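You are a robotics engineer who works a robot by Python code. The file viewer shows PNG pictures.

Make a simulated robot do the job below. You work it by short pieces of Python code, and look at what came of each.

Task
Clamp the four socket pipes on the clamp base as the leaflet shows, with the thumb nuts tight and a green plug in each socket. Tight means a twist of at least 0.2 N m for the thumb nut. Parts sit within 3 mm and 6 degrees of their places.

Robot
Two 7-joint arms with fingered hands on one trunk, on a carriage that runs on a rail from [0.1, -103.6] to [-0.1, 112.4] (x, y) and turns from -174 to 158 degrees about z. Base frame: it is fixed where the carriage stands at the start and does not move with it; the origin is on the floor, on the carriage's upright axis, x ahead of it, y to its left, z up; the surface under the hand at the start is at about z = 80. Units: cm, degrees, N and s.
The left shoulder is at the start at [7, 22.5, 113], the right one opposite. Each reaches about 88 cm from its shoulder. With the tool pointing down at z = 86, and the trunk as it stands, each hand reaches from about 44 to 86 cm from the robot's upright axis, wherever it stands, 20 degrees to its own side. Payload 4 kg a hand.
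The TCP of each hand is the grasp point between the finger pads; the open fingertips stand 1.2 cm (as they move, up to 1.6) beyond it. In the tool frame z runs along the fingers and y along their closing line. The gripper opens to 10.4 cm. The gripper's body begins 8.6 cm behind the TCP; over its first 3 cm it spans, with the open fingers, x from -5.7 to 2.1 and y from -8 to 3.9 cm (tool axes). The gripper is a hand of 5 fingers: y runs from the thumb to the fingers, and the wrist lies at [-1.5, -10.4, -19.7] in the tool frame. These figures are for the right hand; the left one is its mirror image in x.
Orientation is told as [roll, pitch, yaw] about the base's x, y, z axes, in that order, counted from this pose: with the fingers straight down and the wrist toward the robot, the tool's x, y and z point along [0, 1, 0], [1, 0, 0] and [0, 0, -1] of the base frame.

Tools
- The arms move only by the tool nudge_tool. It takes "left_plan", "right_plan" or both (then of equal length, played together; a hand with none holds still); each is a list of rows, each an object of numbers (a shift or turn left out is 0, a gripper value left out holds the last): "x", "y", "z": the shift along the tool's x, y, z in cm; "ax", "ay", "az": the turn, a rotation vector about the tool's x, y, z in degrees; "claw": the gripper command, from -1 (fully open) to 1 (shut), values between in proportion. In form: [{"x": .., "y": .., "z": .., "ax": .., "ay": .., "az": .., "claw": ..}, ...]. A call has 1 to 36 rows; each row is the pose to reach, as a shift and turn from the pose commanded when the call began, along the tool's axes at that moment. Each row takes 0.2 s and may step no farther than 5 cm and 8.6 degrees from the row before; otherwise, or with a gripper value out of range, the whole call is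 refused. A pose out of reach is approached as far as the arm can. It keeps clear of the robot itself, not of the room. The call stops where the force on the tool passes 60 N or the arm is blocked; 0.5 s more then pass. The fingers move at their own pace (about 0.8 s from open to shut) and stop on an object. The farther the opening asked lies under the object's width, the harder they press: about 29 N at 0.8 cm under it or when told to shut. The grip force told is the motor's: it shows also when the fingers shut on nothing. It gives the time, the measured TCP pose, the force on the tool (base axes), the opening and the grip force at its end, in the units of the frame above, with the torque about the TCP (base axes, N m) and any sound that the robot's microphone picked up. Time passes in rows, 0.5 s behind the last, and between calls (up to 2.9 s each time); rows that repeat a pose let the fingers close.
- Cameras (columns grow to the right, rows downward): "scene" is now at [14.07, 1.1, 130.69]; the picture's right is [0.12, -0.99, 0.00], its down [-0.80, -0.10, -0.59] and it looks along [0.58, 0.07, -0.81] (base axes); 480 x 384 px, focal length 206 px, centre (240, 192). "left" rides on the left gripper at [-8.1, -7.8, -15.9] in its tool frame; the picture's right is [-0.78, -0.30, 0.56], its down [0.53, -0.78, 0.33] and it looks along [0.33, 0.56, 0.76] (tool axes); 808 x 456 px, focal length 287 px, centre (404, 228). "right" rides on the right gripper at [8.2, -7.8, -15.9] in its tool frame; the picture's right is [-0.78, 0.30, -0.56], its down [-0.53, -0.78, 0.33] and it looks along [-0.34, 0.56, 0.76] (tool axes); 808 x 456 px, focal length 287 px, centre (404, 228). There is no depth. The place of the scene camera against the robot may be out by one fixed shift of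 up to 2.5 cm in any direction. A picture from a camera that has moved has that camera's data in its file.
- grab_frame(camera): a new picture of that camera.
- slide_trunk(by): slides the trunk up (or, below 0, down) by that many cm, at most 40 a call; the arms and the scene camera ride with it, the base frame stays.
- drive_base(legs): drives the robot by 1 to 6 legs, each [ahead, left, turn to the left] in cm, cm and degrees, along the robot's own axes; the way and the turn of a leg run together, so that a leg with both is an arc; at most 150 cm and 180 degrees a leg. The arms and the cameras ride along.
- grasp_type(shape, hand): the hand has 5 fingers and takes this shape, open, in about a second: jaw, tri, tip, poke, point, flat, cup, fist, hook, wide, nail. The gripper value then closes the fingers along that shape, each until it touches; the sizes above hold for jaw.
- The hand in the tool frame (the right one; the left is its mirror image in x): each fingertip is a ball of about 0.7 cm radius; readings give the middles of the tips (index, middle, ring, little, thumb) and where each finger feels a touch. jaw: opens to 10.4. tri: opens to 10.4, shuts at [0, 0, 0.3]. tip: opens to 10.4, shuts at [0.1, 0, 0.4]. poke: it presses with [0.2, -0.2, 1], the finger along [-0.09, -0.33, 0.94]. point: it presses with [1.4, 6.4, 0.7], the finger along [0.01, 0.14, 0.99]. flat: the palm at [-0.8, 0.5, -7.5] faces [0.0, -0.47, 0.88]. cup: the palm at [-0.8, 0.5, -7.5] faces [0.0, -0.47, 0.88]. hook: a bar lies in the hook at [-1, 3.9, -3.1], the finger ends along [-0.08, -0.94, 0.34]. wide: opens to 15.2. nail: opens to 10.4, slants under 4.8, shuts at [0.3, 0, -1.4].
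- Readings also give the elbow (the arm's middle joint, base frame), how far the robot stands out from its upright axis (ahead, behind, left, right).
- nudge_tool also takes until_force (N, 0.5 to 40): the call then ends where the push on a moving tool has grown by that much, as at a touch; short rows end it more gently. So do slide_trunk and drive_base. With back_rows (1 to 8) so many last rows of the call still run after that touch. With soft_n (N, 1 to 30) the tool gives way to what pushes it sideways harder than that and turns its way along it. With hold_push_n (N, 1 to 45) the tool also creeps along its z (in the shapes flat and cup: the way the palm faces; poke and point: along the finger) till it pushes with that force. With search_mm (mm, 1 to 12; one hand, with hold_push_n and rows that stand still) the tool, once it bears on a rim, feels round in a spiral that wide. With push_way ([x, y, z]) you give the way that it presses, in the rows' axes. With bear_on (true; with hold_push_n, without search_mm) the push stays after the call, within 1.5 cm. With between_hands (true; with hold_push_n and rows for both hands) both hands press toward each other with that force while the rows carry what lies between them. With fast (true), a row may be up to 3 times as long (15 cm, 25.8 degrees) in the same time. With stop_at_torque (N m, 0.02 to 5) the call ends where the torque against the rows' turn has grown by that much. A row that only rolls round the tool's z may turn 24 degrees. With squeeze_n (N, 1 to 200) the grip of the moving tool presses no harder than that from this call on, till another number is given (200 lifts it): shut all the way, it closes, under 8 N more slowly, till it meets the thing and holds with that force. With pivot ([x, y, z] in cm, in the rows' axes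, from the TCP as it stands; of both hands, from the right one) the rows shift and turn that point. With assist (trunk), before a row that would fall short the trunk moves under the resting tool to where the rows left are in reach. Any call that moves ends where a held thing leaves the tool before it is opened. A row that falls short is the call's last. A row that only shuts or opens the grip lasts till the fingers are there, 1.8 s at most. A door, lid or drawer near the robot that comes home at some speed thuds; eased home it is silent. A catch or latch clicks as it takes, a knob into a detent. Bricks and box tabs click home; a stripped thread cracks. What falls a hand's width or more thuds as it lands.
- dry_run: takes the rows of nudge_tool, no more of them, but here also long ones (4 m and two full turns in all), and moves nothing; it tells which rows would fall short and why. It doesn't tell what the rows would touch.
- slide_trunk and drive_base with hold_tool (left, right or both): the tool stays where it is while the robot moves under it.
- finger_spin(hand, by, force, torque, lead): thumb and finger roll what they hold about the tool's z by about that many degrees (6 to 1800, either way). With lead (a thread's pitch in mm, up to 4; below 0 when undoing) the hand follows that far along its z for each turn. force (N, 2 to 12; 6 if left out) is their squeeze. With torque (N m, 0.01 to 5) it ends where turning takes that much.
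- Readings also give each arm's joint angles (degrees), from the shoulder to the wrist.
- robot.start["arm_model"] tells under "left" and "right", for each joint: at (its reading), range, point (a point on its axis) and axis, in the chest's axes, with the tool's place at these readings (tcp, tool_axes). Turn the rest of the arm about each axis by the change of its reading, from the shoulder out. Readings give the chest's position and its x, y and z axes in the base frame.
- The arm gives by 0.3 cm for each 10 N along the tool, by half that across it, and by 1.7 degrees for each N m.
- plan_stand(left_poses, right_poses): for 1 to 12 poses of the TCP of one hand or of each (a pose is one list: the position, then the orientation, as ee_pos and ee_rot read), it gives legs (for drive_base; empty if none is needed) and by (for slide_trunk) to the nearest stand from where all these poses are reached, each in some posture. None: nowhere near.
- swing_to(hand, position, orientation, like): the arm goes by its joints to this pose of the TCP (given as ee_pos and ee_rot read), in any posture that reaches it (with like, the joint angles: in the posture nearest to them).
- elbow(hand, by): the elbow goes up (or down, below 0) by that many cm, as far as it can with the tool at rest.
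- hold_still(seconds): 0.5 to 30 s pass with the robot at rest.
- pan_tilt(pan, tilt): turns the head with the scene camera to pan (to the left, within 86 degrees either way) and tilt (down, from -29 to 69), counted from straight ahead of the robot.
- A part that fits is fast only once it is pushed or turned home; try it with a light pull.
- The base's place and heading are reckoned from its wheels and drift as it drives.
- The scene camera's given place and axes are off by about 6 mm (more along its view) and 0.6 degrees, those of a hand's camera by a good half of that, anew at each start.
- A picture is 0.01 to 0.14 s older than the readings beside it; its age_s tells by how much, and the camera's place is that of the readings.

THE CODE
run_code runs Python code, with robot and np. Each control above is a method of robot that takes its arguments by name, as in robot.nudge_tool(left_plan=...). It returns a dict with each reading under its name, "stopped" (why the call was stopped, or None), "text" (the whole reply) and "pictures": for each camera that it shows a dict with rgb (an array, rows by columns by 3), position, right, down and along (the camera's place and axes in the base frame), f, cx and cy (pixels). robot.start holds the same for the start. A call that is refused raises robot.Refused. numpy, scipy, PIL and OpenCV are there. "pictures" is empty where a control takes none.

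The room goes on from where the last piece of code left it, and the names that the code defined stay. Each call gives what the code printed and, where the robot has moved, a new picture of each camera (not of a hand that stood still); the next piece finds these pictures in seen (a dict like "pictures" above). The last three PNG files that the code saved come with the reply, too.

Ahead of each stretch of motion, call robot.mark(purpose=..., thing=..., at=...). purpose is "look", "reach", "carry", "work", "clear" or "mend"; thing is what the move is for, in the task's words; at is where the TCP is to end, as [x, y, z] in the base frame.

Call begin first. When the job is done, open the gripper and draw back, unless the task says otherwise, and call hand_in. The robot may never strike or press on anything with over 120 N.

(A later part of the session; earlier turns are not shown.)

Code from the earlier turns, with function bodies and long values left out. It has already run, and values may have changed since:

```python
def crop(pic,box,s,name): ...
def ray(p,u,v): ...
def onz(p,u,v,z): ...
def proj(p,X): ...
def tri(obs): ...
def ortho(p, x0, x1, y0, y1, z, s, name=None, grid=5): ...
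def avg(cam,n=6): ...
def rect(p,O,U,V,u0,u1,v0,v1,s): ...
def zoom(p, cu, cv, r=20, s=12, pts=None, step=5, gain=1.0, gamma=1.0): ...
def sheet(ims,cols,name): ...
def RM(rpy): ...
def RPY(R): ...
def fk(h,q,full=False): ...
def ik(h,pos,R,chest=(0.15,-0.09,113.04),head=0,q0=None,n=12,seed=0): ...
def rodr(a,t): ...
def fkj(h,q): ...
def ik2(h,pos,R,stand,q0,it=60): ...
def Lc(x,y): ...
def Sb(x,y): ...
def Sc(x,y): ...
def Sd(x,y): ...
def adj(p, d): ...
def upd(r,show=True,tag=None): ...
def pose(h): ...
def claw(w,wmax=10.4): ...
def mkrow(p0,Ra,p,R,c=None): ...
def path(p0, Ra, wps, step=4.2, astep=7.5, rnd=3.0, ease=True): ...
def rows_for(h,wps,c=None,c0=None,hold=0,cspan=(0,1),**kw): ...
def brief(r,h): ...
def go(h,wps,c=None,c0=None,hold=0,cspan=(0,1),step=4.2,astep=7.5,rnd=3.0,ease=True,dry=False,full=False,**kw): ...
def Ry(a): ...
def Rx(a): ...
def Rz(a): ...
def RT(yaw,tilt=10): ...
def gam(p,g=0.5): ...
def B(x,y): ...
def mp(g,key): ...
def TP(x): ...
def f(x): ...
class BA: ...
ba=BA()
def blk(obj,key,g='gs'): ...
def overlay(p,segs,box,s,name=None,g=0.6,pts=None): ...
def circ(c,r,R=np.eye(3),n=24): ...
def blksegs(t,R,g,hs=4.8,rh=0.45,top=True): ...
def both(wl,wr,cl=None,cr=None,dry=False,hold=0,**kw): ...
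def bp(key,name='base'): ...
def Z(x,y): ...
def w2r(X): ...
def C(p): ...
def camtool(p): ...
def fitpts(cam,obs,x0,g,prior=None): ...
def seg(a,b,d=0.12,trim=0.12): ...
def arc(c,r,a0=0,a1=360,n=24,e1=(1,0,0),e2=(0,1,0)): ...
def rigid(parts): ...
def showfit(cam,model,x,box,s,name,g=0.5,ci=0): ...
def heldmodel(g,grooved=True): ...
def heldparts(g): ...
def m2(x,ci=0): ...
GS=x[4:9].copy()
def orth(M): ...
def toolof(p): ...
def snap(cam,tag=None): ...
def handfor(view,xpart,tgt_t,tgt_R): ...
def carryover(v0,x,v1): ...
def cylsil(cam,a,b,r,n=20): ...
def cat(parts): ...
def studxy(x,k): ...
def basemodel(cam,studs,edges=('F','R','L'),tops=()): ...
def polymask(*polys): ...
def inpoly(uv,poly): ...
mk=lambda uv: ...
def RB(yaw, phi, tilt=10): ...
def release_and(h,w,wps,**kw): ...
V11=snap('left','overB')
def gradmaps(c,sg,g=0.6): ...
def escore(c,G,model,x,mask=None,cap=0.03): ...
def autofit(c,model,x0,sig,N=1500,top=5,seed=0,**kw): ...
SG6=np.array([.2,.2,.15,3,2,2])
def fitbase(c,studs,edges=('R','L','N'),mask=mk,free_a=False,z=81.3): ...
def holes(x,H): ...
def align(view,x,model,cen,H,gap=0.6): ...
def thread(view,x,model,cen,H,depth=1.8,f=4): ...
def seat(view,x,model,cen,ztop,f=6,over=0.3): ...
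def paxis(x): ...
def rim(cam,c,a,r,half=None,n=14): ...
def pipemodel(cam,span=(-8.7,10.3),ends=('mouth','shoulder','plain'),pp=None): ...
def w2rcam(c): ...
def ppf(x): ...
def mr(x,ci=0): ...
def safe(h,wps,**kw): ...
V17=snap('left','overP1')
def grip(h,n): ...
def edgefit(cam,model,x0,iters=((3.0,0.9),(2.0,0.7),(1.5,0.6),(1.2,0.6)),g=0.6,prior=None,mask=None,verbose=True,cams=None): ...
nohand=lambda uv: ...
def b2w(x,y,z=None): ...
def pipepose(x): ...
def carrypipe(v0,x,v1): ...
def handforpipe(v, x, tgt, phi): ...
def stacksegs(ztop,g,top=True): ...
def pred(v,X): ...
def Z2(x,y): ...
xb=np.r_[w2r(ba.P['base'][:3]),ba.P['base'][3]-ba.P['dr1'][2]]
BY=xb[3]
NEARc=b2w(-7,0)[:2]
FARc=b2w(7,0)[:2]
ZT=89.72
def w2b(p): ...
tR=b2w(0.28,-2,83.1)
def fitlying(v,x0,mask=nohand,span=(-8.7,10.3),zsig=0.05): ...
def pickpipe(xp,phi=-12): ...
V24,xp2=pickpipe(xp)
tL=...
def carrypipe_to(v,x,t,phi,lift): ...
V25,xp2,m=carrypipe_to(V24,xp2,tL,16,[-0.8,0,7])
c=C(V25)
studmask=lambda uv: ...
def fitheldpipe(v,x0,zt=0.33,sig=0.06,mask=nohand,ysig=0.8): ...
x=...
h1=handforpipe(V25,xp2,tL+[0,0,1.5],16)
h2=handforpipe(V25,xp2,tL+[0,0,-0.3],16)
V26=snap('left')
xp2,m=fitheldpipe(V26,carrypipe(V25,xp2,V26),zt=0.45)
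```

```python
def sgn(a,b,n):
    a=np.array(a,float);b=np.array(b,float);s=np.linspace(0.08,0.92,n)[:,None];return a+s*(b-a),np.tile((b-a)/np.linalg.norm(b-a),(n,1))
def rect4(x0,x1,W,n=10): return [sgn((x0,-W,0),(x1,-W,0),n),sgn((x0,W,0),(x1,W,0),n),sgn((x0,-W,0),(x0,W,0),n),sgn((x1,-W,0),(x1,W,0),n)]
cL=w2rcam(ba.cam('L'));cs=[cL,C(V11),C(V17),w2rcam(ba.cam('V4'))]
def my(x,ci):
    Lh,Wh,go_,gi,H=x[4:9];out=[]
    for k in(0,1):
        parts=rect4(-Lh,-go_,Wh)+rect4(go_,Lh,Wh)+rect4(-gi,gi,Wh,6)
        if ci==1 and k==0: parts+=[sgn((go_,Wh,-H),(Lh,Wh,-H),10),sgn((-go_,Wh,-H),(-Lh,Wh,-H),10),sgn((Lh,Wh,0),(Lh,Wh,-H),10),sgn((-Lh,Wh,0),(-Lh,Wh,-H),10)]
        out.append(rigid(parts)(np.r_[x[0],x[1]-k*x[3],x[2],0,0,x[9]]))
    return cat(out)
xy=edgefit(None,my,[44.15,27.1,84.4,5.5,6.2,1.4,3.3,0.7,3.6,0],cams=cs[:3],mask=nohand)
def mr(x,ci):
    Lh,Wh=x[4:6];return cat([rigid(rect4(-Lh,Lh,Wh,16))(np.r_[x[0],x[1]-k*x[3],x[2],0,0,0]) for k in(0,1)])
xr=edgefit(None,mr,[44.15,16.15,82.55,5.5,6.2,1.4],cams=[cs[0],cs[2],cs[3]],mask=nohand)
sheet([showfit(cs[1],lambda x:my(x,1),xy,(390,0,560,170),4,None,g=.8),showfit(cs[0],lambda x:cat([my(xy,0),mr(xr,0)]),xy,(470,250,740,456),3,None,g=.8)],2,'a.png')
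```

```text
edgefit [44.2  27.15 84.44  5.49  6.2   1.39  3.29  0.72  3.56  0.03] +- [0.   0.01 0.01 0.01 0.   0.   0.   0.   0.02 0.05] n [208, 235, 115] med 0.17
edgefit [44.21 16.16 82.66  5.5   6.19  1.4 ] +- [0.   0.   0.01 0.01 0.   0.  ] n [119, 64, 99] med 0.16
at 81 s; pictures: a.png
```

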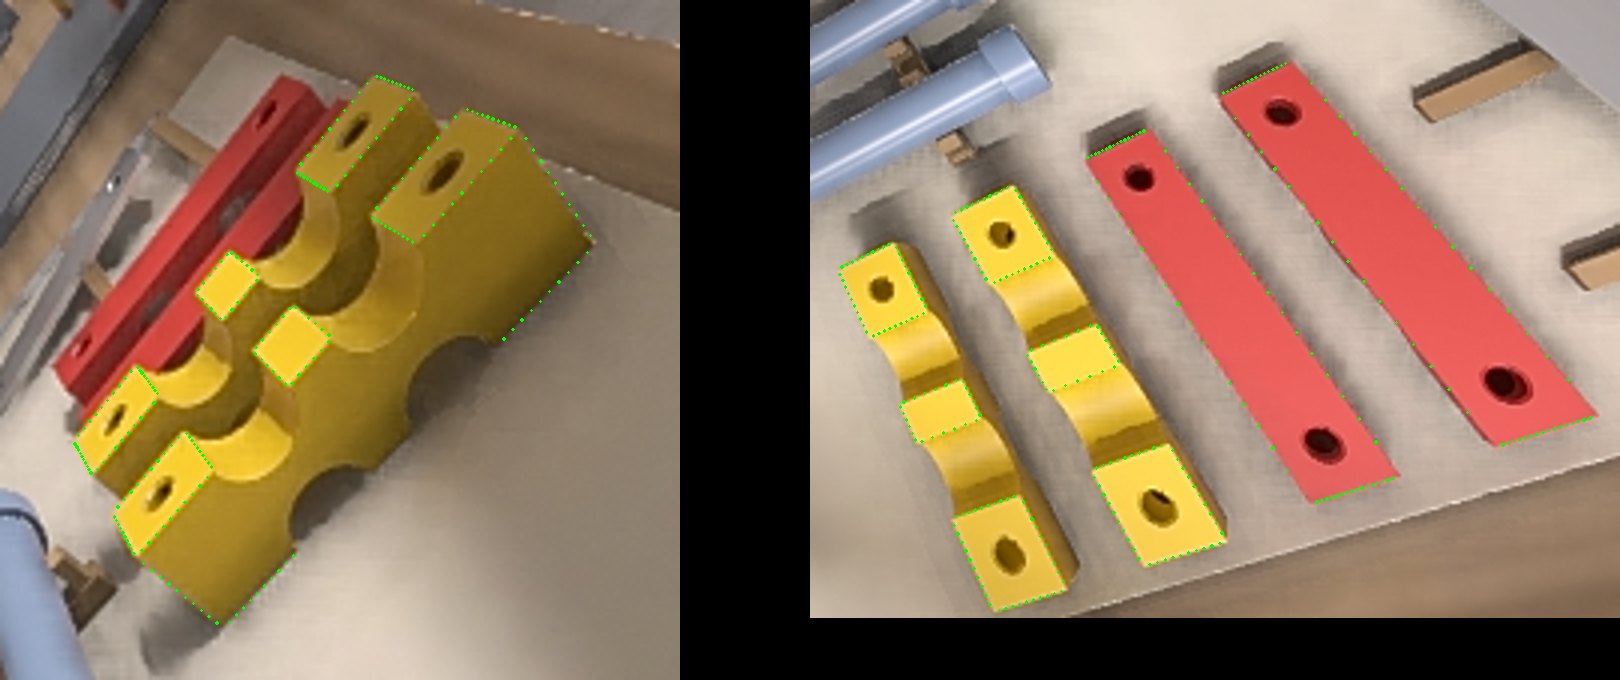

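```python
GY=np.array([6.2,1.4,3.6,3.29,0.71])
def yparts(g):
    Lh,Wh,H,go_,gi=g[:5]
    return [sgn((-Lh,-Wh,0),(-go_,-Wh,0),22),sgn((-Lh,-Wh,0),(-Lh,-Wh,-H),16),sgn((-Lh,-Wh,-H),(-Lh,Wh,-H),20),sgn((-Lh,Wh,-H),(-go_,Wh,-H),22),sgn((-Lh,-Wh,0),(-Lh,Wh,0),20),sgn((-Lh,Wh,0),(-go_,Wh,0),20),sgn((-Lh,Wh,0),(-Lh,Wh,-H),16),
           sgn((-gi,-Wh+.2,0),(-gi,Wh,0),20),sgn((-go_,-Wh,0),(-go_,Wh,0),16),sgn((gi,-Wh,0),(gi,Wh-.5,0),16),sgn((-gi,-Wh,0),(gi,-Wh,0),10)]
mY=rigid(yparts(GY))
p0,Ra=pose('left')
R90=RM((0,0,-90))
up=[(p0-Ra@[0,0,2.5],Ra),(p0+[0,1.0,9.5],Ra)]
wps=[((46,0,94),RB(-87,-6,0)),((44.2,19,91),R90),((44.2,21.66,87),R90)]
safe('left',up+wps)
robot.mark(purpose='clear',thing='socket pipe',at=list(up[-1][0]))
r=release_and('left',2.9,up,step=2.5)
V27=snap('left','afterP2')
xq,m=fitlying(V27,np.r_[tL,BY,0]);print('pipe in base',w2b(xq).round(2))
i1=showfit(C(V27),m,xq,(380,150,640,400),3,None,g=0.6)
xq,m=fitlying(V27,np.r_[tR,BY,0]);print('pipe in base',w2b(xq).round(2))
robot.mark(purpose='reach',thing='yellow block',at=[44.2,21.66,83.7])
r=go('left',wps,c=claw(3.6),hold=1)
V28=snap('left','overY2')
xy2=edgefit(C(V28),mY,[44.2,21.66,84.44,0,0,0],mask=nohand,prior=lambda x:np.r_[(x[2]-84.42)/0.03,x[3:5]/0.1])
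i2=showfit(C(V28),mY,xy2,(350,150,610,400),3,None,g=0.8);sheet([i1,i2],2,'a.png')
```

```text
t 83.0 stopped None | pos [44.75, -20.76, 93.38] rot [-2.9, -15.8, -82.1] F [-1.0, 0.4, -0.5] T [-0.01, -0.03, 0.01] w 2.97 g 0.1 q [98.4, 39.6, -106.9, 116.8, 65.3, -27.0, 35.1]
   > left joints allow a turn about the tool's z of: [0.0, -140.0]
edgefit [ 45.2  -21.74  83.27   8.67   0.11] +- [0.01 0.02 0.03 0.11 0.17] n [137] med 0.22
pipe in base [0.33 2.03 1.99]
edgefit [ 45.68 -25.71  83.17   8.81  -0.04] +- [0.01 0.04 0.05 0.2  0.19] n [101] med 0.26
pipe in base [ 0.21 -1.96  1.89]
t 86.2 stopped None | pos [44.1, 21.64, 86.72] rot [-0.2, -0.3, -90.1] F [1.1, 0.0, -0.9] T [0.01, -0.03, 0.0] w 3.57 g 0.1 q [107.4, 108.4, -115.8, 124.7, 111.5, -63.1, -58.0]
   > left joints allow a turn about the tool's z of: [160.0, -50.0]
edgefit [44.21 21.58 84.41 -0.1   0.07 -0.15] +- [0.01 0.01 0.02 0.09 0.08 0.14] n [187] med 0.09
at 86 s; pictures: scene, left, a.png
```

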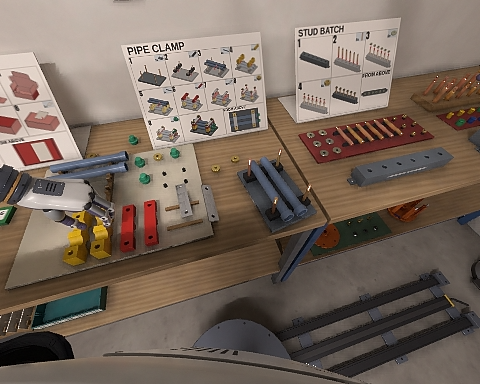

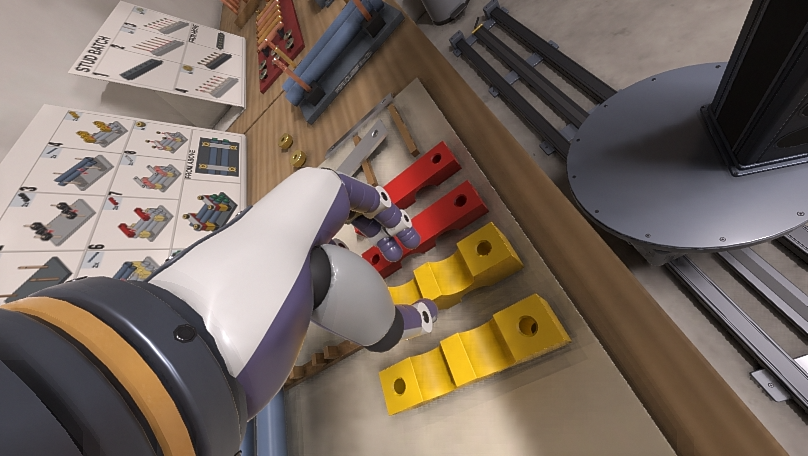

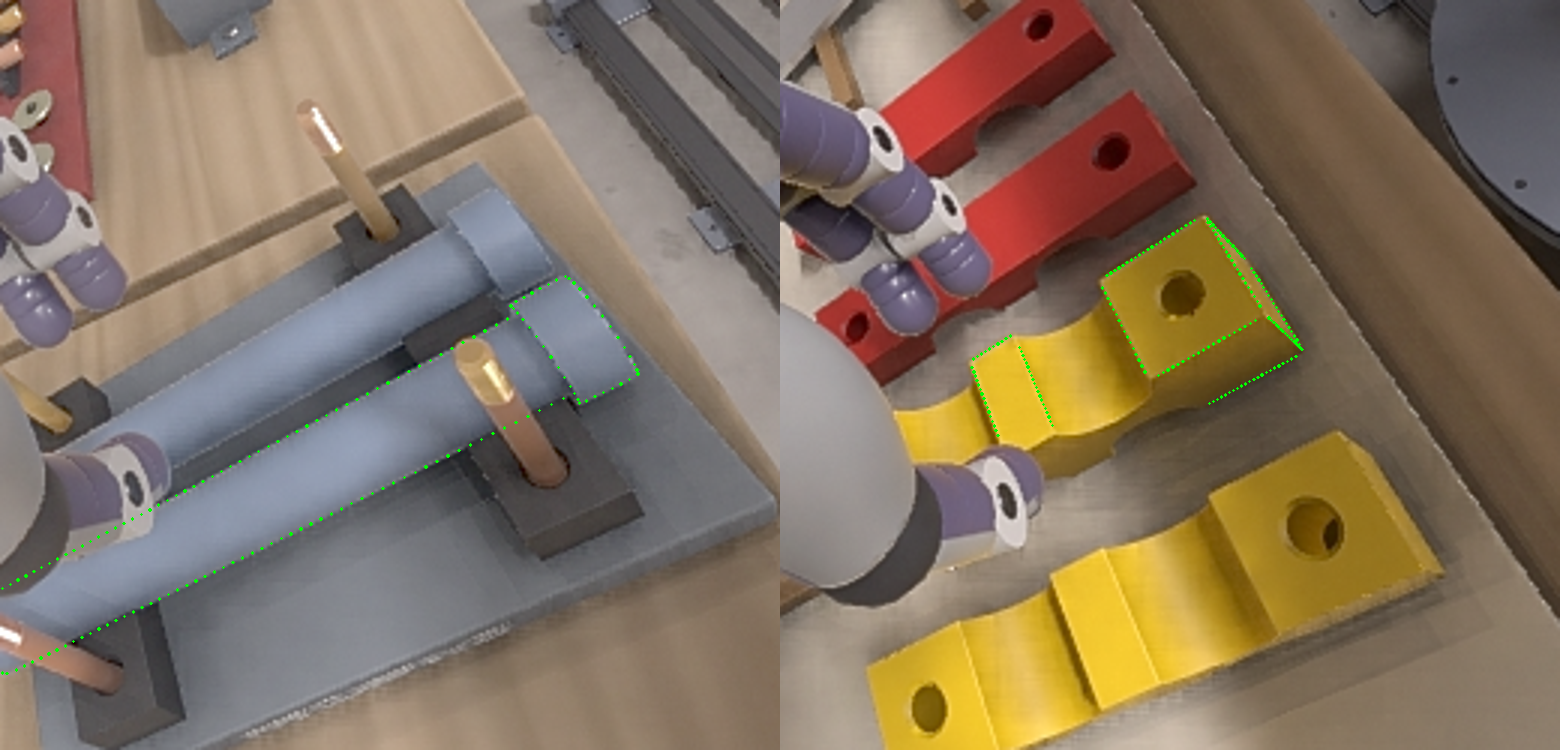

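```python
def pickblock(xk,depth,model,R=None,sq=20,pre=1.3):
    R=RM((0,0,-90+xk[5])) if R is None else R
    tg=np.array(xk[:3])+[0,-0.03,-depth]
    go('left',[(tg+[0,0,pre],R)],step=2)
    r=go('left',[(tg,R)],step=0.5,ease=False,until_force=5)
    if r['stopped'] is not None: return None,None
    grip('left',sq);v=snap('left');x=autofit(C(v),model,xk,SG6*0.5,N=600,top=3,mask=nohand);return v,x
def carry_wps(v,x,cen,H,lift=7):
    p0,Ra=pose('left');hp=handfor(v,x,np.r_[cen,ZT+1.8+H],Rz(BY+90));zt=max(hp[0][2]+1.5,94)
    return [(p0+[0,0,lift],Ra),((53,p0[1]*0.4,zt),RT(-55,0)),((cen[0]*0.5+26,-14,zt),RT(-8,0)),hp]
V29,xy2=pickblock(xy2,0.72,mY)
if V29 is not None:
    for cen in(NEARc,FARc):
        wps=carry_wps(V29,xy2,cen,3.6);print(wps[-1][0],RPY(wps[-1][1]));go('left',wps,dry=True)
```

```text
t 86.7 stopped None | pos [44.08, 21.49, 84.94] rot [0.4, 0.0, -90.2] F [0.3, 0.2, -0.3] T [0.0, 0.04, 0.01] w 3.57 g 0.0 q [105.9, 107.7, -118.2, 124.4, 109.9, -59.5, -59.4]
   > left joints allow a turn about the tool's z of: [160.0, -60.0]
t 87.8 stopped None | pos [44.28, 21.49, 83.64] rot [-0.3, 0.3, -89.6] F [-0.3, -1.0, 0.7] T [0.01, 0.0, 0.0] w 3.57 g 0.1 q [109.3, 107.2, -124.1, 123.0, 108.4, -58.1, -59.9]
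   > left joints allow a turn about the tool's z of: [160.0, -60.0]
t 88.9 stopped None | pos [44.25, 21.48, 83.65] rot [-0.3, 0.2, -89.6] F [-0.1, -1.2, -0.3] T [0.02, -0.02, 0.0] w 2.35 g 20.1 q [109.3, 107.2, -124.1, 123.0, 108.4, -58.1, -59.9]
   > left_mean force: [-0.07, 0.0, 0.08]
   > left_touch: [[-0.9, 1.43, 0.42], [0.8, 1.47, 0.38], -, -, [0.05, -1.34, 0.29]]
   > left joints allow a turn about the tool's z of: [160.0, -60.0]
tips [[-0.79, 1.92, 0.45], [0.89, 1.8, 0.35], [2.51, -0.72, -5.77], [3.62, -0.8, -6.39], [0.01, -1.97, 0.29]]
scores [np.float64(0.959), np.float64(0.959), np.float64(0.959)]
edgefit [44.12 21.46 84.42  0.14  0.19  1.08] +- [0.01 0.02 0.02 0.17 0.14 0.17] n [185] med 0.1
[ 38.12265445 -24.63723931  94.42744084] [0.05348165 0.08399489 7.77312655]
18 every row is in reach
left fingertips at the last pose, as now bent (base frame): [[40.0, -25.2, 94.2], [39.6, -23.5, 94.2], [37.0, -22.2, 100.4], [36.7, -21.2, 101.0], [36.1, -24.9, 94.3]]
[ 51.96783288 -22.56093628  94.42744084] [0.05348165 0.08399489 7.77312655]
17 every row is in reach
left fingertips at the last pose, as now bent (base frame): [[53.8, -23.2, 94.1], [53.5, -21.5, 94.1], [50.8, -20.2, 100.3], [50.6, -19.1, 100.9], [49.9, -22.9, 94.2]]
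at 89 s; pictures: scene, left
```

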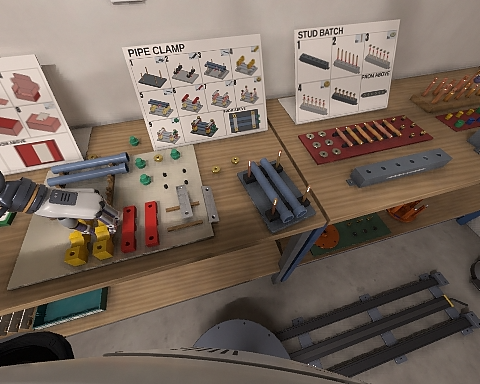

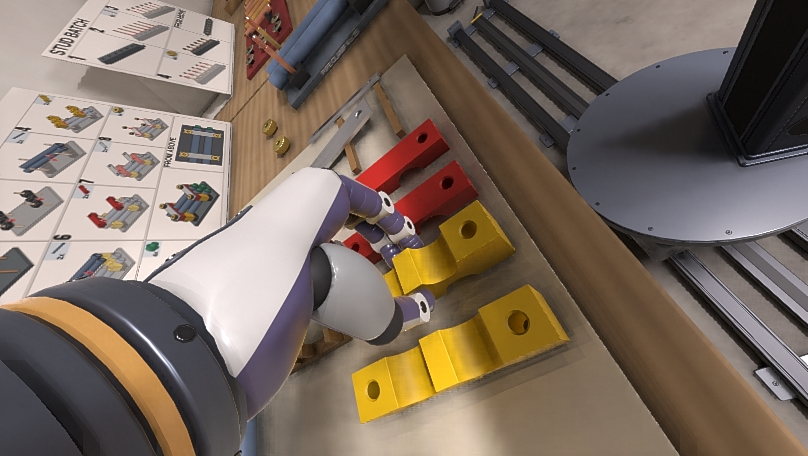

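```python
def carry_wps(v,x,cen,H,lift=7):
    p0,Ra=pose('left');hp=handfor(v,x,np.r_[cen,ZT+1.2+H],Rz(BY+90));zt=max(hp[0][2]+2,94)
    return [(p0+[0,0,lift],Ra),((53,p0[1]*0.4,zt),RT(-55,0)),((cen[0]*0.5+25,-15,zt),RT(-8,0)),(hp[0]+[0,0.5,1.5],hp[1]),hp]
def carryblock(v,x,model,cen,H,thing,zend):
    wps=carry_wps(v,x,cen,H);safe('left',wps)
    robot.mark(purpose='carry',thing=thing,at=[cen[0],cen[1],zend])
    go('left',wps,hold=1)
    v2=snap('left');x2=autofit(C(v2),model,carryover(v,x,v2),SG6*0.5,N=600,top=3,mask=nohand)
    print('holes',holes(x2,H),'studs',[np.r_[cen+s*4.8*np.array([-np.sin(np.radians(BY)),np.cos(np.radians(BY))])].round(2) for s in(1,-1)])
    return v2,x2
def studsegs(c,z0=83.2):
    out=[]
    for k in('FL','FR','NL','NR'):
        s=studxy(xb,k);out+=[a[0] for a in cylsil(c,np.r_[s[:2],z0],np.r_[s[:2],ZT],0.39,2)]+[circ(np.r_[s[:2],ZT],0.3)]
    return out
V30,xy2=carryblock(V29,xy2,mY,FARc,3.6,'yellow block',86.2)
overlay(C(V30),studsegs(C(V30)),(370,170,720,456),4,'a.png',g=0.8,pts=mY(xy2)[0]);
```

```text
t 92.8 stopped None | pos [51.72, -22.76, 94.03] rot [-0.1, 0.1, 7.5] F [-0.1, 0.0, -0.5] T [0.02, -0.02, -0.02] w 2.09 g 20.3 q [103.7, 9.1, -104.9, 93.6, 69.1, -91.8, 115.3]
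   > left_touch: [[-0.91, 1.4, 0.43], [0.9, 1.33, 0.35], -, -, [0.02, -1.49, 0.38]]
   > left joints allow a turn about the tool's z of: [240.0, -100.0]
scores [np.float64(0.95), np.float64(0.95), np.float64(0.95)]
edgefit [ 51.58 -22.81  94.71   0.08  -0.48  97.63] +- [0.02 0.01 0.02 0.17 0.16 0.18] n [181] med 0.18
holes [array([ 50.93, -18.02,  91.15]), array([ 52.21, -27.53,  91.07])] studs [array([ 51.39, -18.02]), array([ 52.81, -27.51])]
at 93 s; pictures: scene, left, a.png
```

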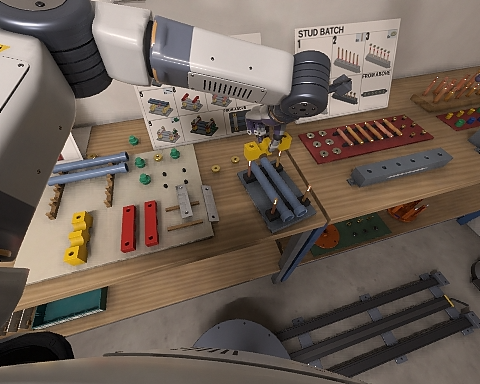

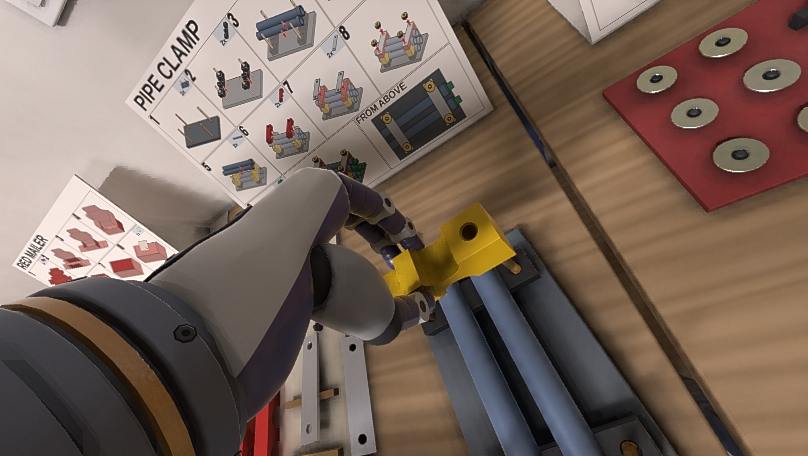

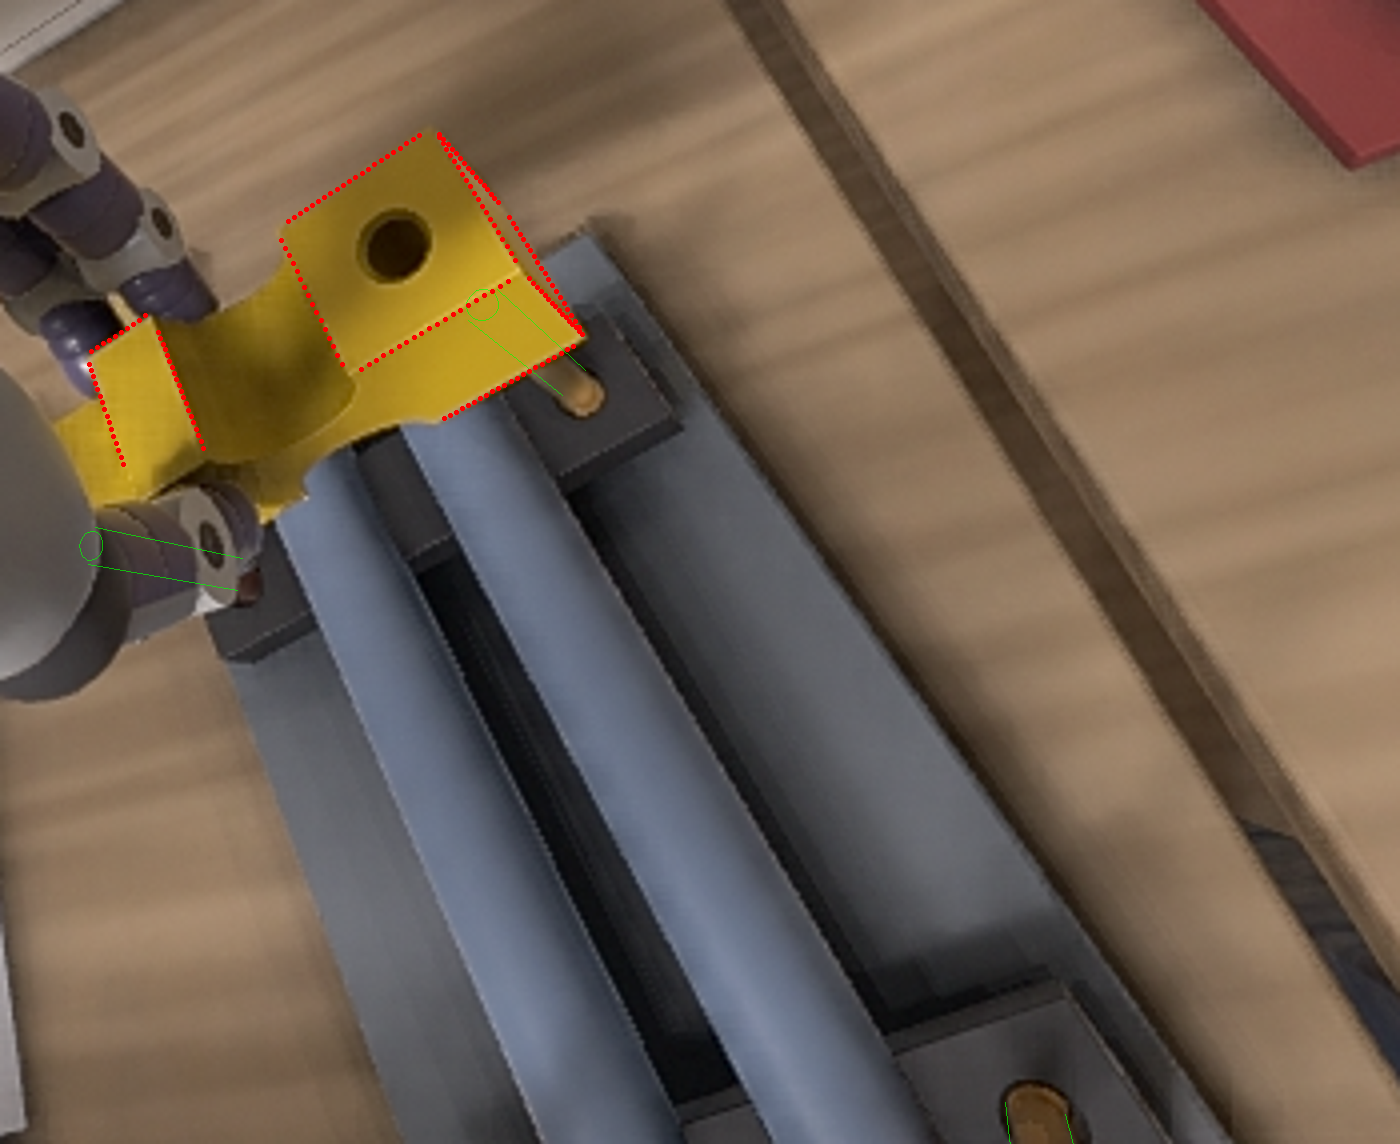

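```python
def align(view,x,model,cen,H,gap=0.55):
    hp=handfor(view,x,np.r_[cen,ZT+gap+H],Rz(BY+90))
    go('left',[hp],step=1.0,astep=2.5,hold=0)
    v=snap('left');x=edgefit(C(v),model,carryover(view,x,v),mask=nohand);print('holes',holes(x,H));return v,x
def thread(view,x,model,cen,H,depth=1.8,f=4):
    t,_=TP(x);h1=handfor(view,x,np.r_[cen,max(t[2]-0.25,ZT+H+0.25)],Rz(BY+90));h2=handfor(view,x,np.r_[cen,ZT+H-depth],Rz(BY+90))
    r=go('left',[h1,h2],step=0.45,astep=1.2,rnd=0.05,ease=False,until_force=f)
    v=snap('left');x=edgefit(C(v),model,carryover(view,x,v),mask=nohand);print('holes',holes(x,H));return v,x,r
v,x=align(V30,xy2,mY,FARc,3.6)
v,x,r=thread(v,x,mY,FARc,3.6,depth=2.5)
if r['stopped'] is None: v,x,r=seat(v,x,mY,FARc,86.75,f=6,over=0.4)
showfit(C(v),mY,x,(350,150,620,400),4,'a.png',g=0.8);
```

```text
t 93.3 stopped None | pos [52.39, -22.66, 93.08] rot [-0.7, 0.3, 8.6] F [-0.7, -0.4, -0.5] T [0.03, 0.02, 0.03] w 2.09 g 19.9 q [102.7, 9.3, -105.4, 93.0, 68.3, -91.1, 116.0]
   > left_touch: [[-0.88, 1.42, 0.42], [0.84, 1.28, 0.37], -, -, [0.06, -1.54, 0.28]]
   > left joints allow a turn about the tool's z of: [240.0, -90.0]
edgefit [ 52.26 -22.7   93.88   0.27  -0.21  98.67] +- [0.02 0.01 0.02 0.17 0.16 0.18] n [180] med 0.17
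holes [array([ 51.52, -17.95,  90.3 ]), array([ 52.97, -27.44,  90.27])]
t 95.1 stopped None | pos [52.23, -22.77, 90.06] rot [-0.9, -0.2, 8.5] F [-0.5, -0.4, -0.8] T [0.01, -0.02, 0.03] w 2.1 g 20.2 q [99.8, 8.8, -107.1, 93.1, 65.0, -89.9, 118.2]
   > left_touch: [[-0.89, 1.18, 0.42], [0.9, 1.31, 0.4], -, -, [0.01, -1.47, 0.32]]
   > left joints allow a turn about the tool's z of: [240.0, -90.0]
edgefit [ 52.11 -22.74  90.84  -0.46   0.56  98.13] +- [0.02 0.01 0.02 0.17 0.14 0.19] n [181] med 0.18
holes [array([ 51.46, -18.02,  87.19]), array([ 52.82, -27.52,  87.28])]
t 97.8 stopped stopped in row 9 (left hand): the force on the tool changed by as much as was asked; the commanded pose now lies on the row's line, as far along as the tool got | pos [52.13, -22.66, 86.02] rot [-0.3, 0.2, 8.6] F [1.3, 0.0, 1.1] T [-0.01, 0.0, 0.0] w 2.1 g 19.9 q [95.6, 7.6, -109.6, 91.1, 61.9, -87.7, 119.6]
   > left_touch: [[-0.89, 1.29, 0.38], [0.93, 1.39, 0.44], -, -, [0.03, -1.48, 0.31]]
   > left joints allow a turn about the tool's z of: [80.0, -90.0]
   > stopped in row 9 (left hand): the force on the tool changed by as much as was asked; the commanded pose now lies on the row's line, as far along as the tool got
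edgefit [ 52.13 -22.81  86.78  -0.09   0.33  98.3 ] +- [0.02 0.01 0.02 0.19 0.14 0.14] n [175] med 0.13
at 98 s; pictures: scene, left, a.png
```

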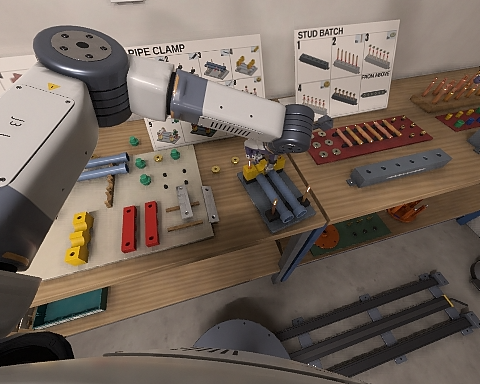

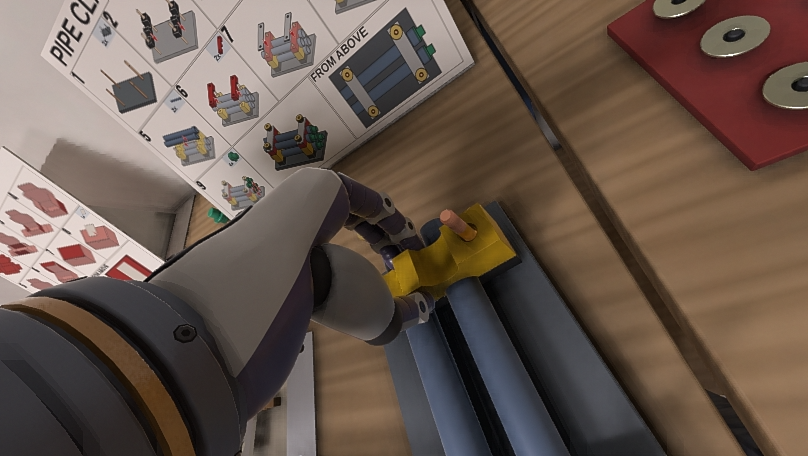

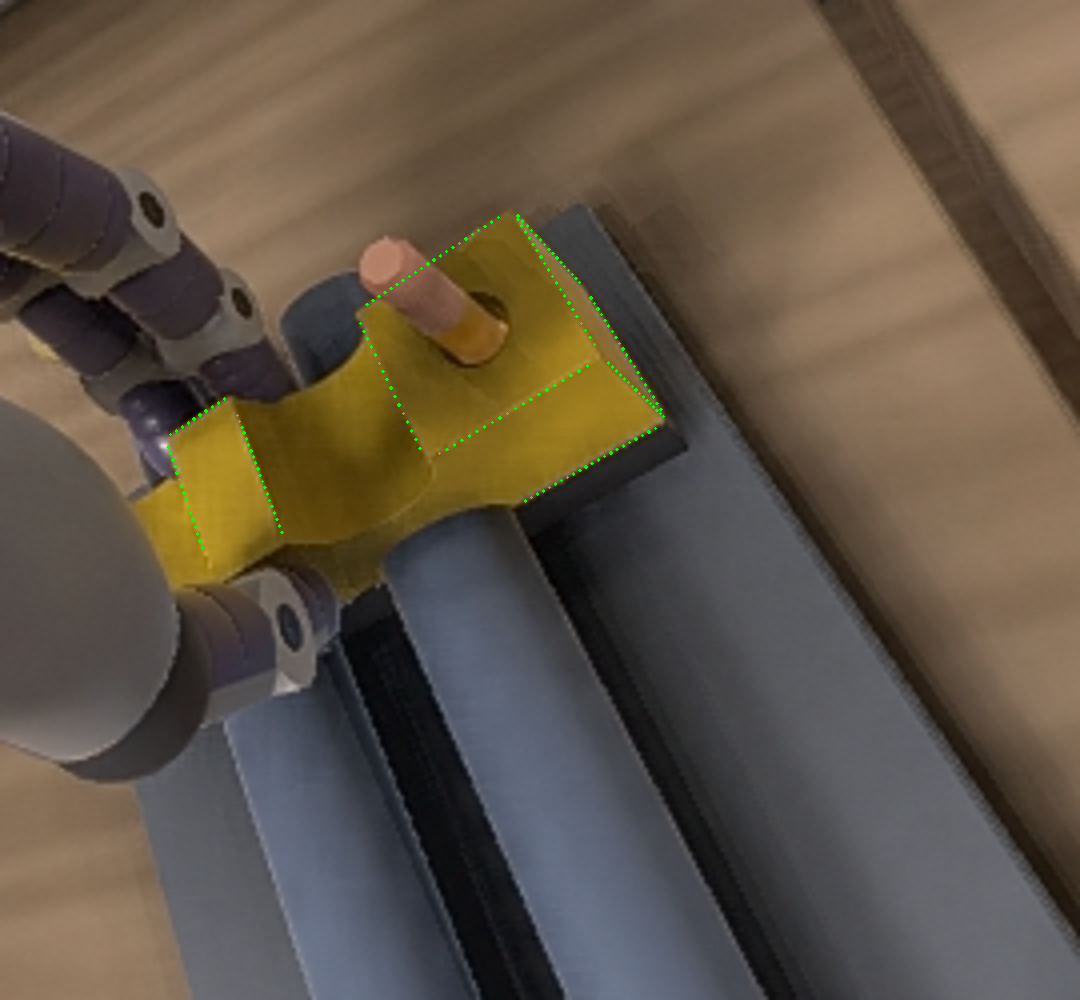

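```python
def leave_and_reach(thing0,thing1,hover,w=3.7,zup=93,R=None,at=None):
    R=R90 if R is None else R
    p0,Ra=pose('left');up=[(np.r_[p0[:2],zup],Ra)]
    wps=[((p0[0]*0.5+25,-12,zup+2),RT(-10,0)),((52,hover[1]*0.45,zup+1),RT(-58,0)),(np.array(hover)+[0.5,-1,3],R),(hover,R)]
    safe('left',up+wps)
    robot.mark(purpose='clear',thing=thing0,at=list(up[-1][0]))
    release_and('left',w,up,step=3)
    va=snap('left')
    robot.mark(purpose='reach',thing=thing1,at=list(at))
    go('left',wps,hold=1)
    return va,snap('left')
V31,V32=leave_and_reach('yellow block','yellow block',(44.2,27.1,87),at=[44.2,27.1,83.6])
xy1=edgefit(C(V32),mY,[44.2,27.1,84.44,0,0,0],mask=nohand,prior=lambda x:np.r_[(x[2]-84.42)/0.03,x[3:5]/0.1])
showfit(C(V32),mY,xy1,(350,150,610,400),3,'a.png',g=0.8)
if np.linalg.norm(xy1[:2]-[44.2,27.1])<0.3:
    V33,xy1=pickblock(xy1,0.8,mY)
```

```text
t 99.9 stopped None | pos [52.21, -22.55, 92.95] rot [-0.3, 0.2, 8.6] F [-0.5, 0.2, 0.2] T [-0.02, -0.02, 0.0] w 3.81 g 0.1 q [101.3, 9.1, -104.8, 92.7, 67.1, -92.0, 115.8]
   > left joints allow a turn about the tool's z of: [240.0, -90.0]
t 103.6 stopped None | pos [44.04, 26.81, 86.88] rot [-0.1, -0.3, -89.6] F [-0.1, 0.6, -0.7] T [0.03, 0.02, -0.02] w 3.8 g 0.1 q [112.0, 115.5, -117.0, 119.8, 112.2, -71.3, -66.1]
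   > left joints allow a turn about the tool's z of: [150.0, -70.0]
edgefit [44.36 27.11 84.36 -0.07  0.04  0.01] +- [0.01 0.02 0.02 0.09 0.09 0.18] n [184] med 0.18
t 104.3 stopped None | pos [44.08, 27.13, 84.81] rot [-0.1, 0.3, -90.2] F [-0.3, 0.0, -0.1] T [-0.04, 0.0, -0.01] w 3.8 g 0.0 q [111.0, 114.6, -119.8, 118.6, 111.3, -68.7, -68.5]
   > left joints allow a turn about the tool's z of: [150.0, -80.0]
t 105.5 stopped None | pos [44.33, 27.0, 83.63] rot [-0.2, -0.3, -90.1] F [-0.8, -0.6, 0.2] T [0.02, 0.01, 0.0] w 3.8 g 0.1 q [113.3, 114.3, -124.1, 117.2, 110.8, -67.2, -69.9]
   > left joints allow a turn about the tool's z of: [150.0, -80.0]
t 106.6 stopped None | pos [44.31, 27.03, 83.59] rot [-0.2, -0.2, -90.1] F [0.1, -1.5, -0.5] T [-0.02, 0.0, 0.02] w 2.5 g 19.8 q [113.2, 114.3, -124.0, 117.2, 110.8, -67.2, -69.9]
   > left_mean force: [0.2, 0.0, -0.07]
   > left_touch: [[-0.96, 1.42, 0.27], [0.88, 1.38, 0.45], -, -, [-0.02, -1.39, 0.33]]
   > left joints allow a turn about the tool's z of: [150.0, -80.0]
tips [[-0.91, 1.85, 0.23], [0.93, 1.84, 0.37], [2.56, -0.71, -5.77], [3.6, -0.77, -6.31], [-0.02, -1.91, 0.29]]
scores [np.float64(0.961), np.float64(0.961), np.float64(0.961)]
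edgefit [44.11 27.08 84.33 -0.16  0.15  0.2 ] +- [0.01 0.02 0.02 0.17 0.14 0.18] n [183] med 0.09
at 107 s; pictures: scene, left, a.png
```

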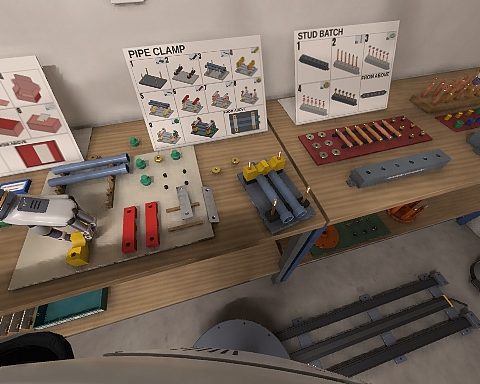

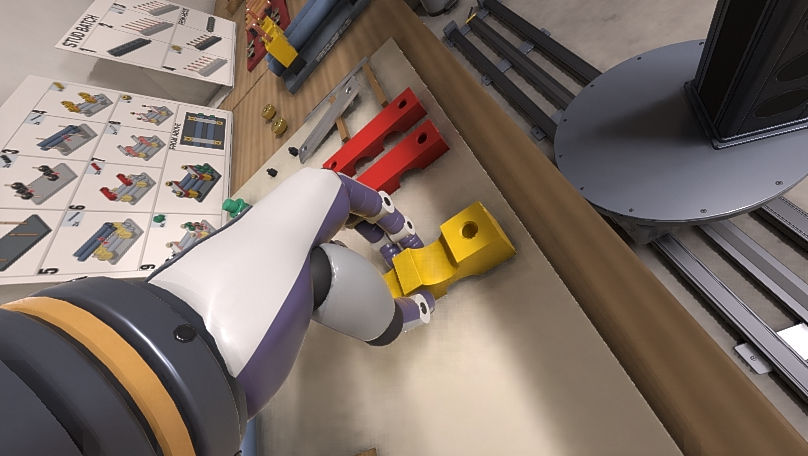

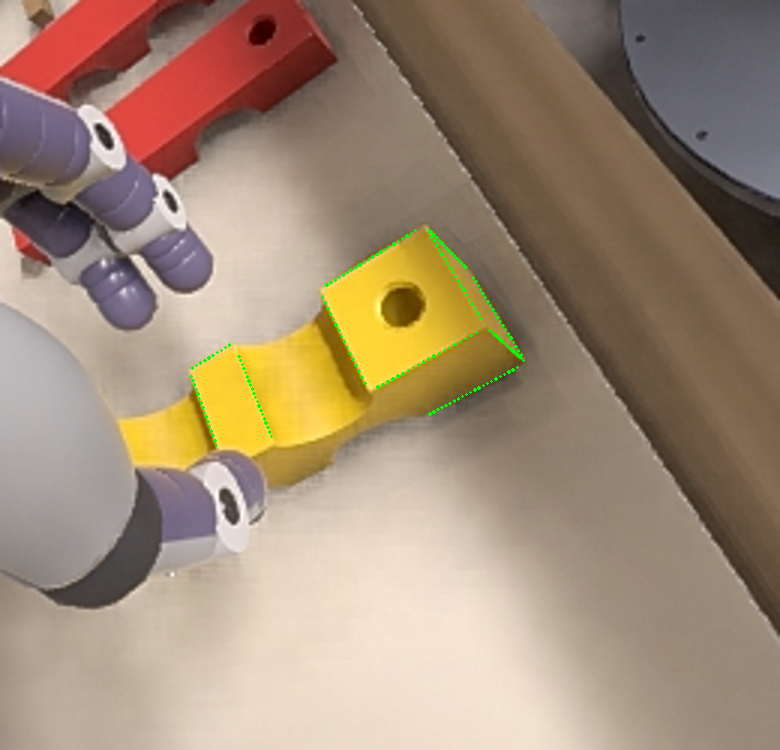

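```python
V34,xy1=carryblock(V33,xy1,mY,NEARc,3.6,'yellow block',86.0)
v,x=align(V34,xy1,mY,NEARc,3.6)
cor=[b2w(a*11,b*7) for a,b in((1,1),(1,-1),(-1,-1),(-1,1),(1,1))]
overlay(C(v),studsegs(C(v))+[cor],(370,100,660,400),4,'a.png',g=0.8,pts=mY(x)[0]);
```

```text
t 110.9 stopped None | pos [38.13, -24.83, 93.66] rot [0.0, -0.2, 8.1] F [0.4, 0.0, -0.6] T [0.03, 0.0, -0.01] w 2.21 g 20.1 q [100.8, -2.6, -99.1, 102.4, 72.2, -104.7, 133.6]
   > left_touch: [[-0.72, 1.34, 0.35], [0.85, 1.43, 0.44], -, -, [0.07, -1.37, 0.31]]
   > left joints allow a turn about the tool's z of: [280.0, -50.0]
scores [np.float64(0.957), np.float64(0.957), np.float64(0.956)]
edgefit [ 38.18 -24.82  94.53   1.45   0.58  97.08] +- [0.02 0.01 0.02 0.17 0.14 0.19] n [179] med 0.17
holes [array([ 37.5 , -20.11,  90.88]), array([ 38.68, -29.63,  90.98])] studs [array([ 37.54, -20.09]), array([ 38.97, -29.59])]
t 111.4 stopped None | pos [38.29, -24.71, 93.0] rot [0.6, -1.7, 9.7] F [0.7, -0.2, -0.9] T [0.01, 0.0, -0.01] w 2.21 g 19.5 q [98.8, -3.7, -99.0, 101.5, 70.3, -107.5, 134.6]
   > left_touch: [[-0.76, 1.41, 0.34], [0.81, 1.41, 0.47], -, -, [0.12, -1.46, 0.24]]
   > left joints allow a turn about the tool's z of: [280.0, -50.0]
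edgefit [ 38.31 -24.81  93.8   -0.06  -0.01  98.47] +- [0.02 0.01 0.02 0.17 0.15 0.19] n [178] med 0.16
holes [array([ 37.61, -20.06,  90.2 ]), array([ 39.02, -29.55,  90.2 ])]
at 111 s; pictures: scene, left, a.png
```

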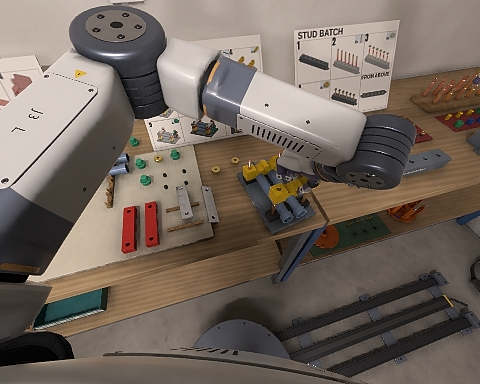

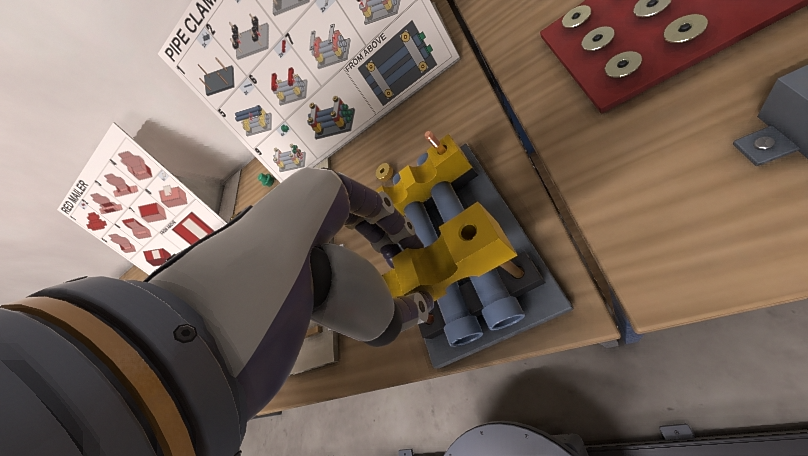

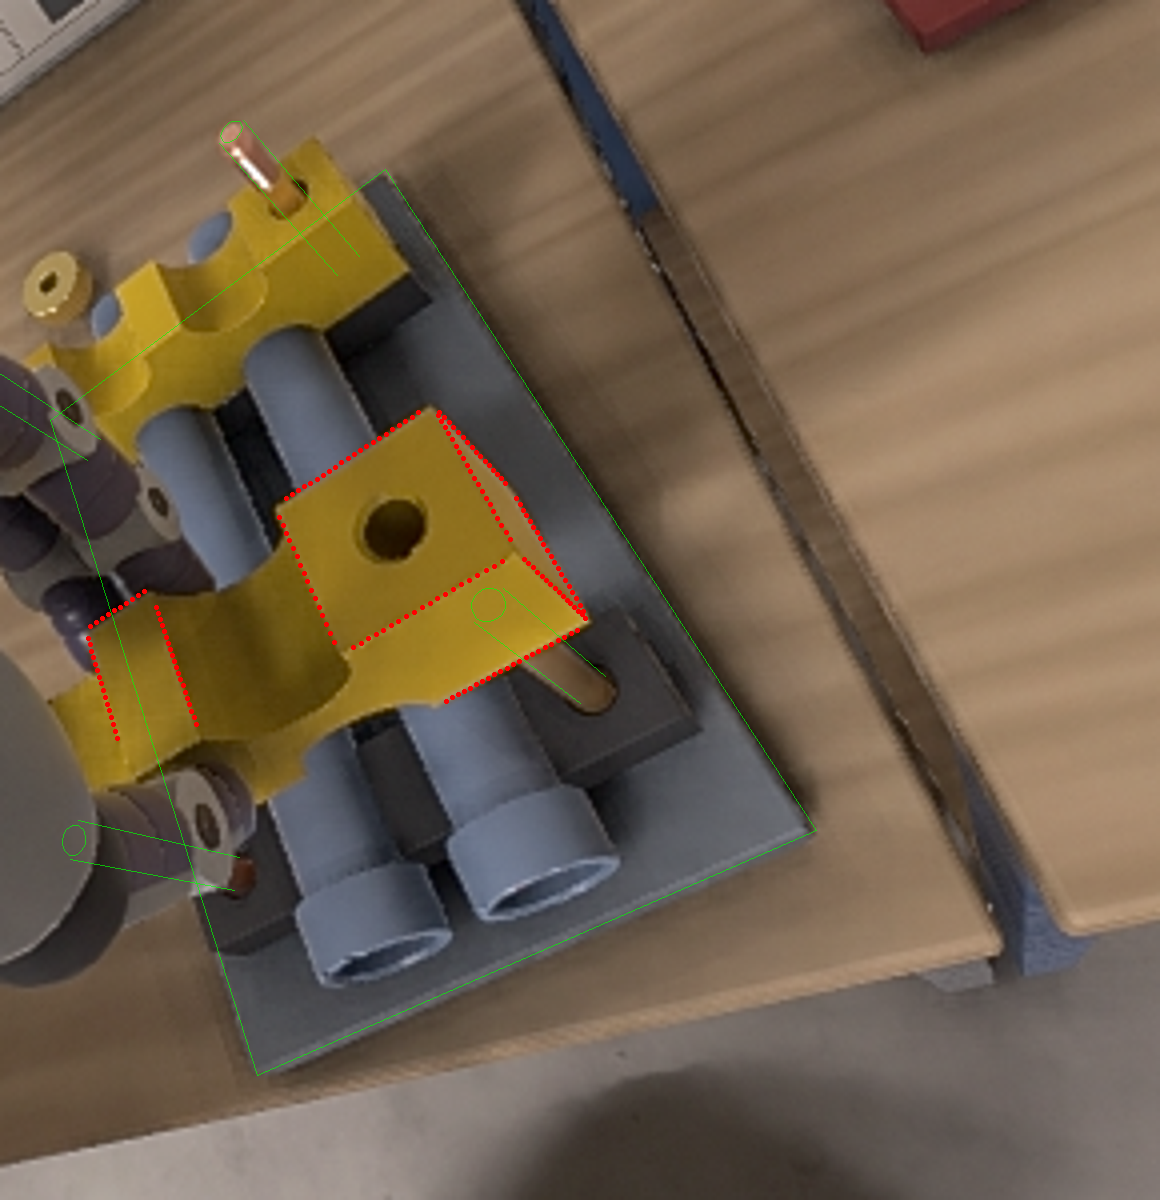

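```python
cen=NEARc+[0.03,0]
v,x,r=thread(v,x,mY,cen,3.6,depth=2.5)
if r['stopped'] is None: v,x,r=seat(v,x,mY,cen,86.75,f=6,over=0.4)
showfit(C(v),mY,x,(350,150,620,400),4,'a.png',g=0.8);
```

```text
t 113.5 stopped stopped in row 7 (left hand): the force on the tool changed by as much as was asked; the commanded pose now lies on the row's line, as far along as the tool got | pos [38.3, -24.71, 90.44] rot [0.6, -1.7, 9.6] F [1.0, 0.9, -0.6] T [0.02, -0.01, -0.02] w 2.23 g 20.4 q [93.3, -3.7, -99.3, 101.1, 65.0, -108.7, 134.6]
   > left_touch: [[-0.91, 1.34, 0.3], [0.76, 1.38, 0.38], -, -, [-0.03, -1.46, 0.27]]
   > left joints allow a turn about the tool's z of: [280.0, -50.0]
   > stopped in row 7 (left hand): the force on the tool changed by as much as was asked; the commanded pose now lies on the row's line, as far along as the tool got
edgefit [ 38.35 -24.86  91.35  -0.41  -0.5   98.9 ] +- [0.02 0.01 0.02 0.17 0.16 0.2 ] n [173] med 0.18
holes [array([ 37.63, -20.08,  87.79]), array([ 39.11, -29.57,  87.7 ])]
at 114 s; pictures: scene, left, a.png
```

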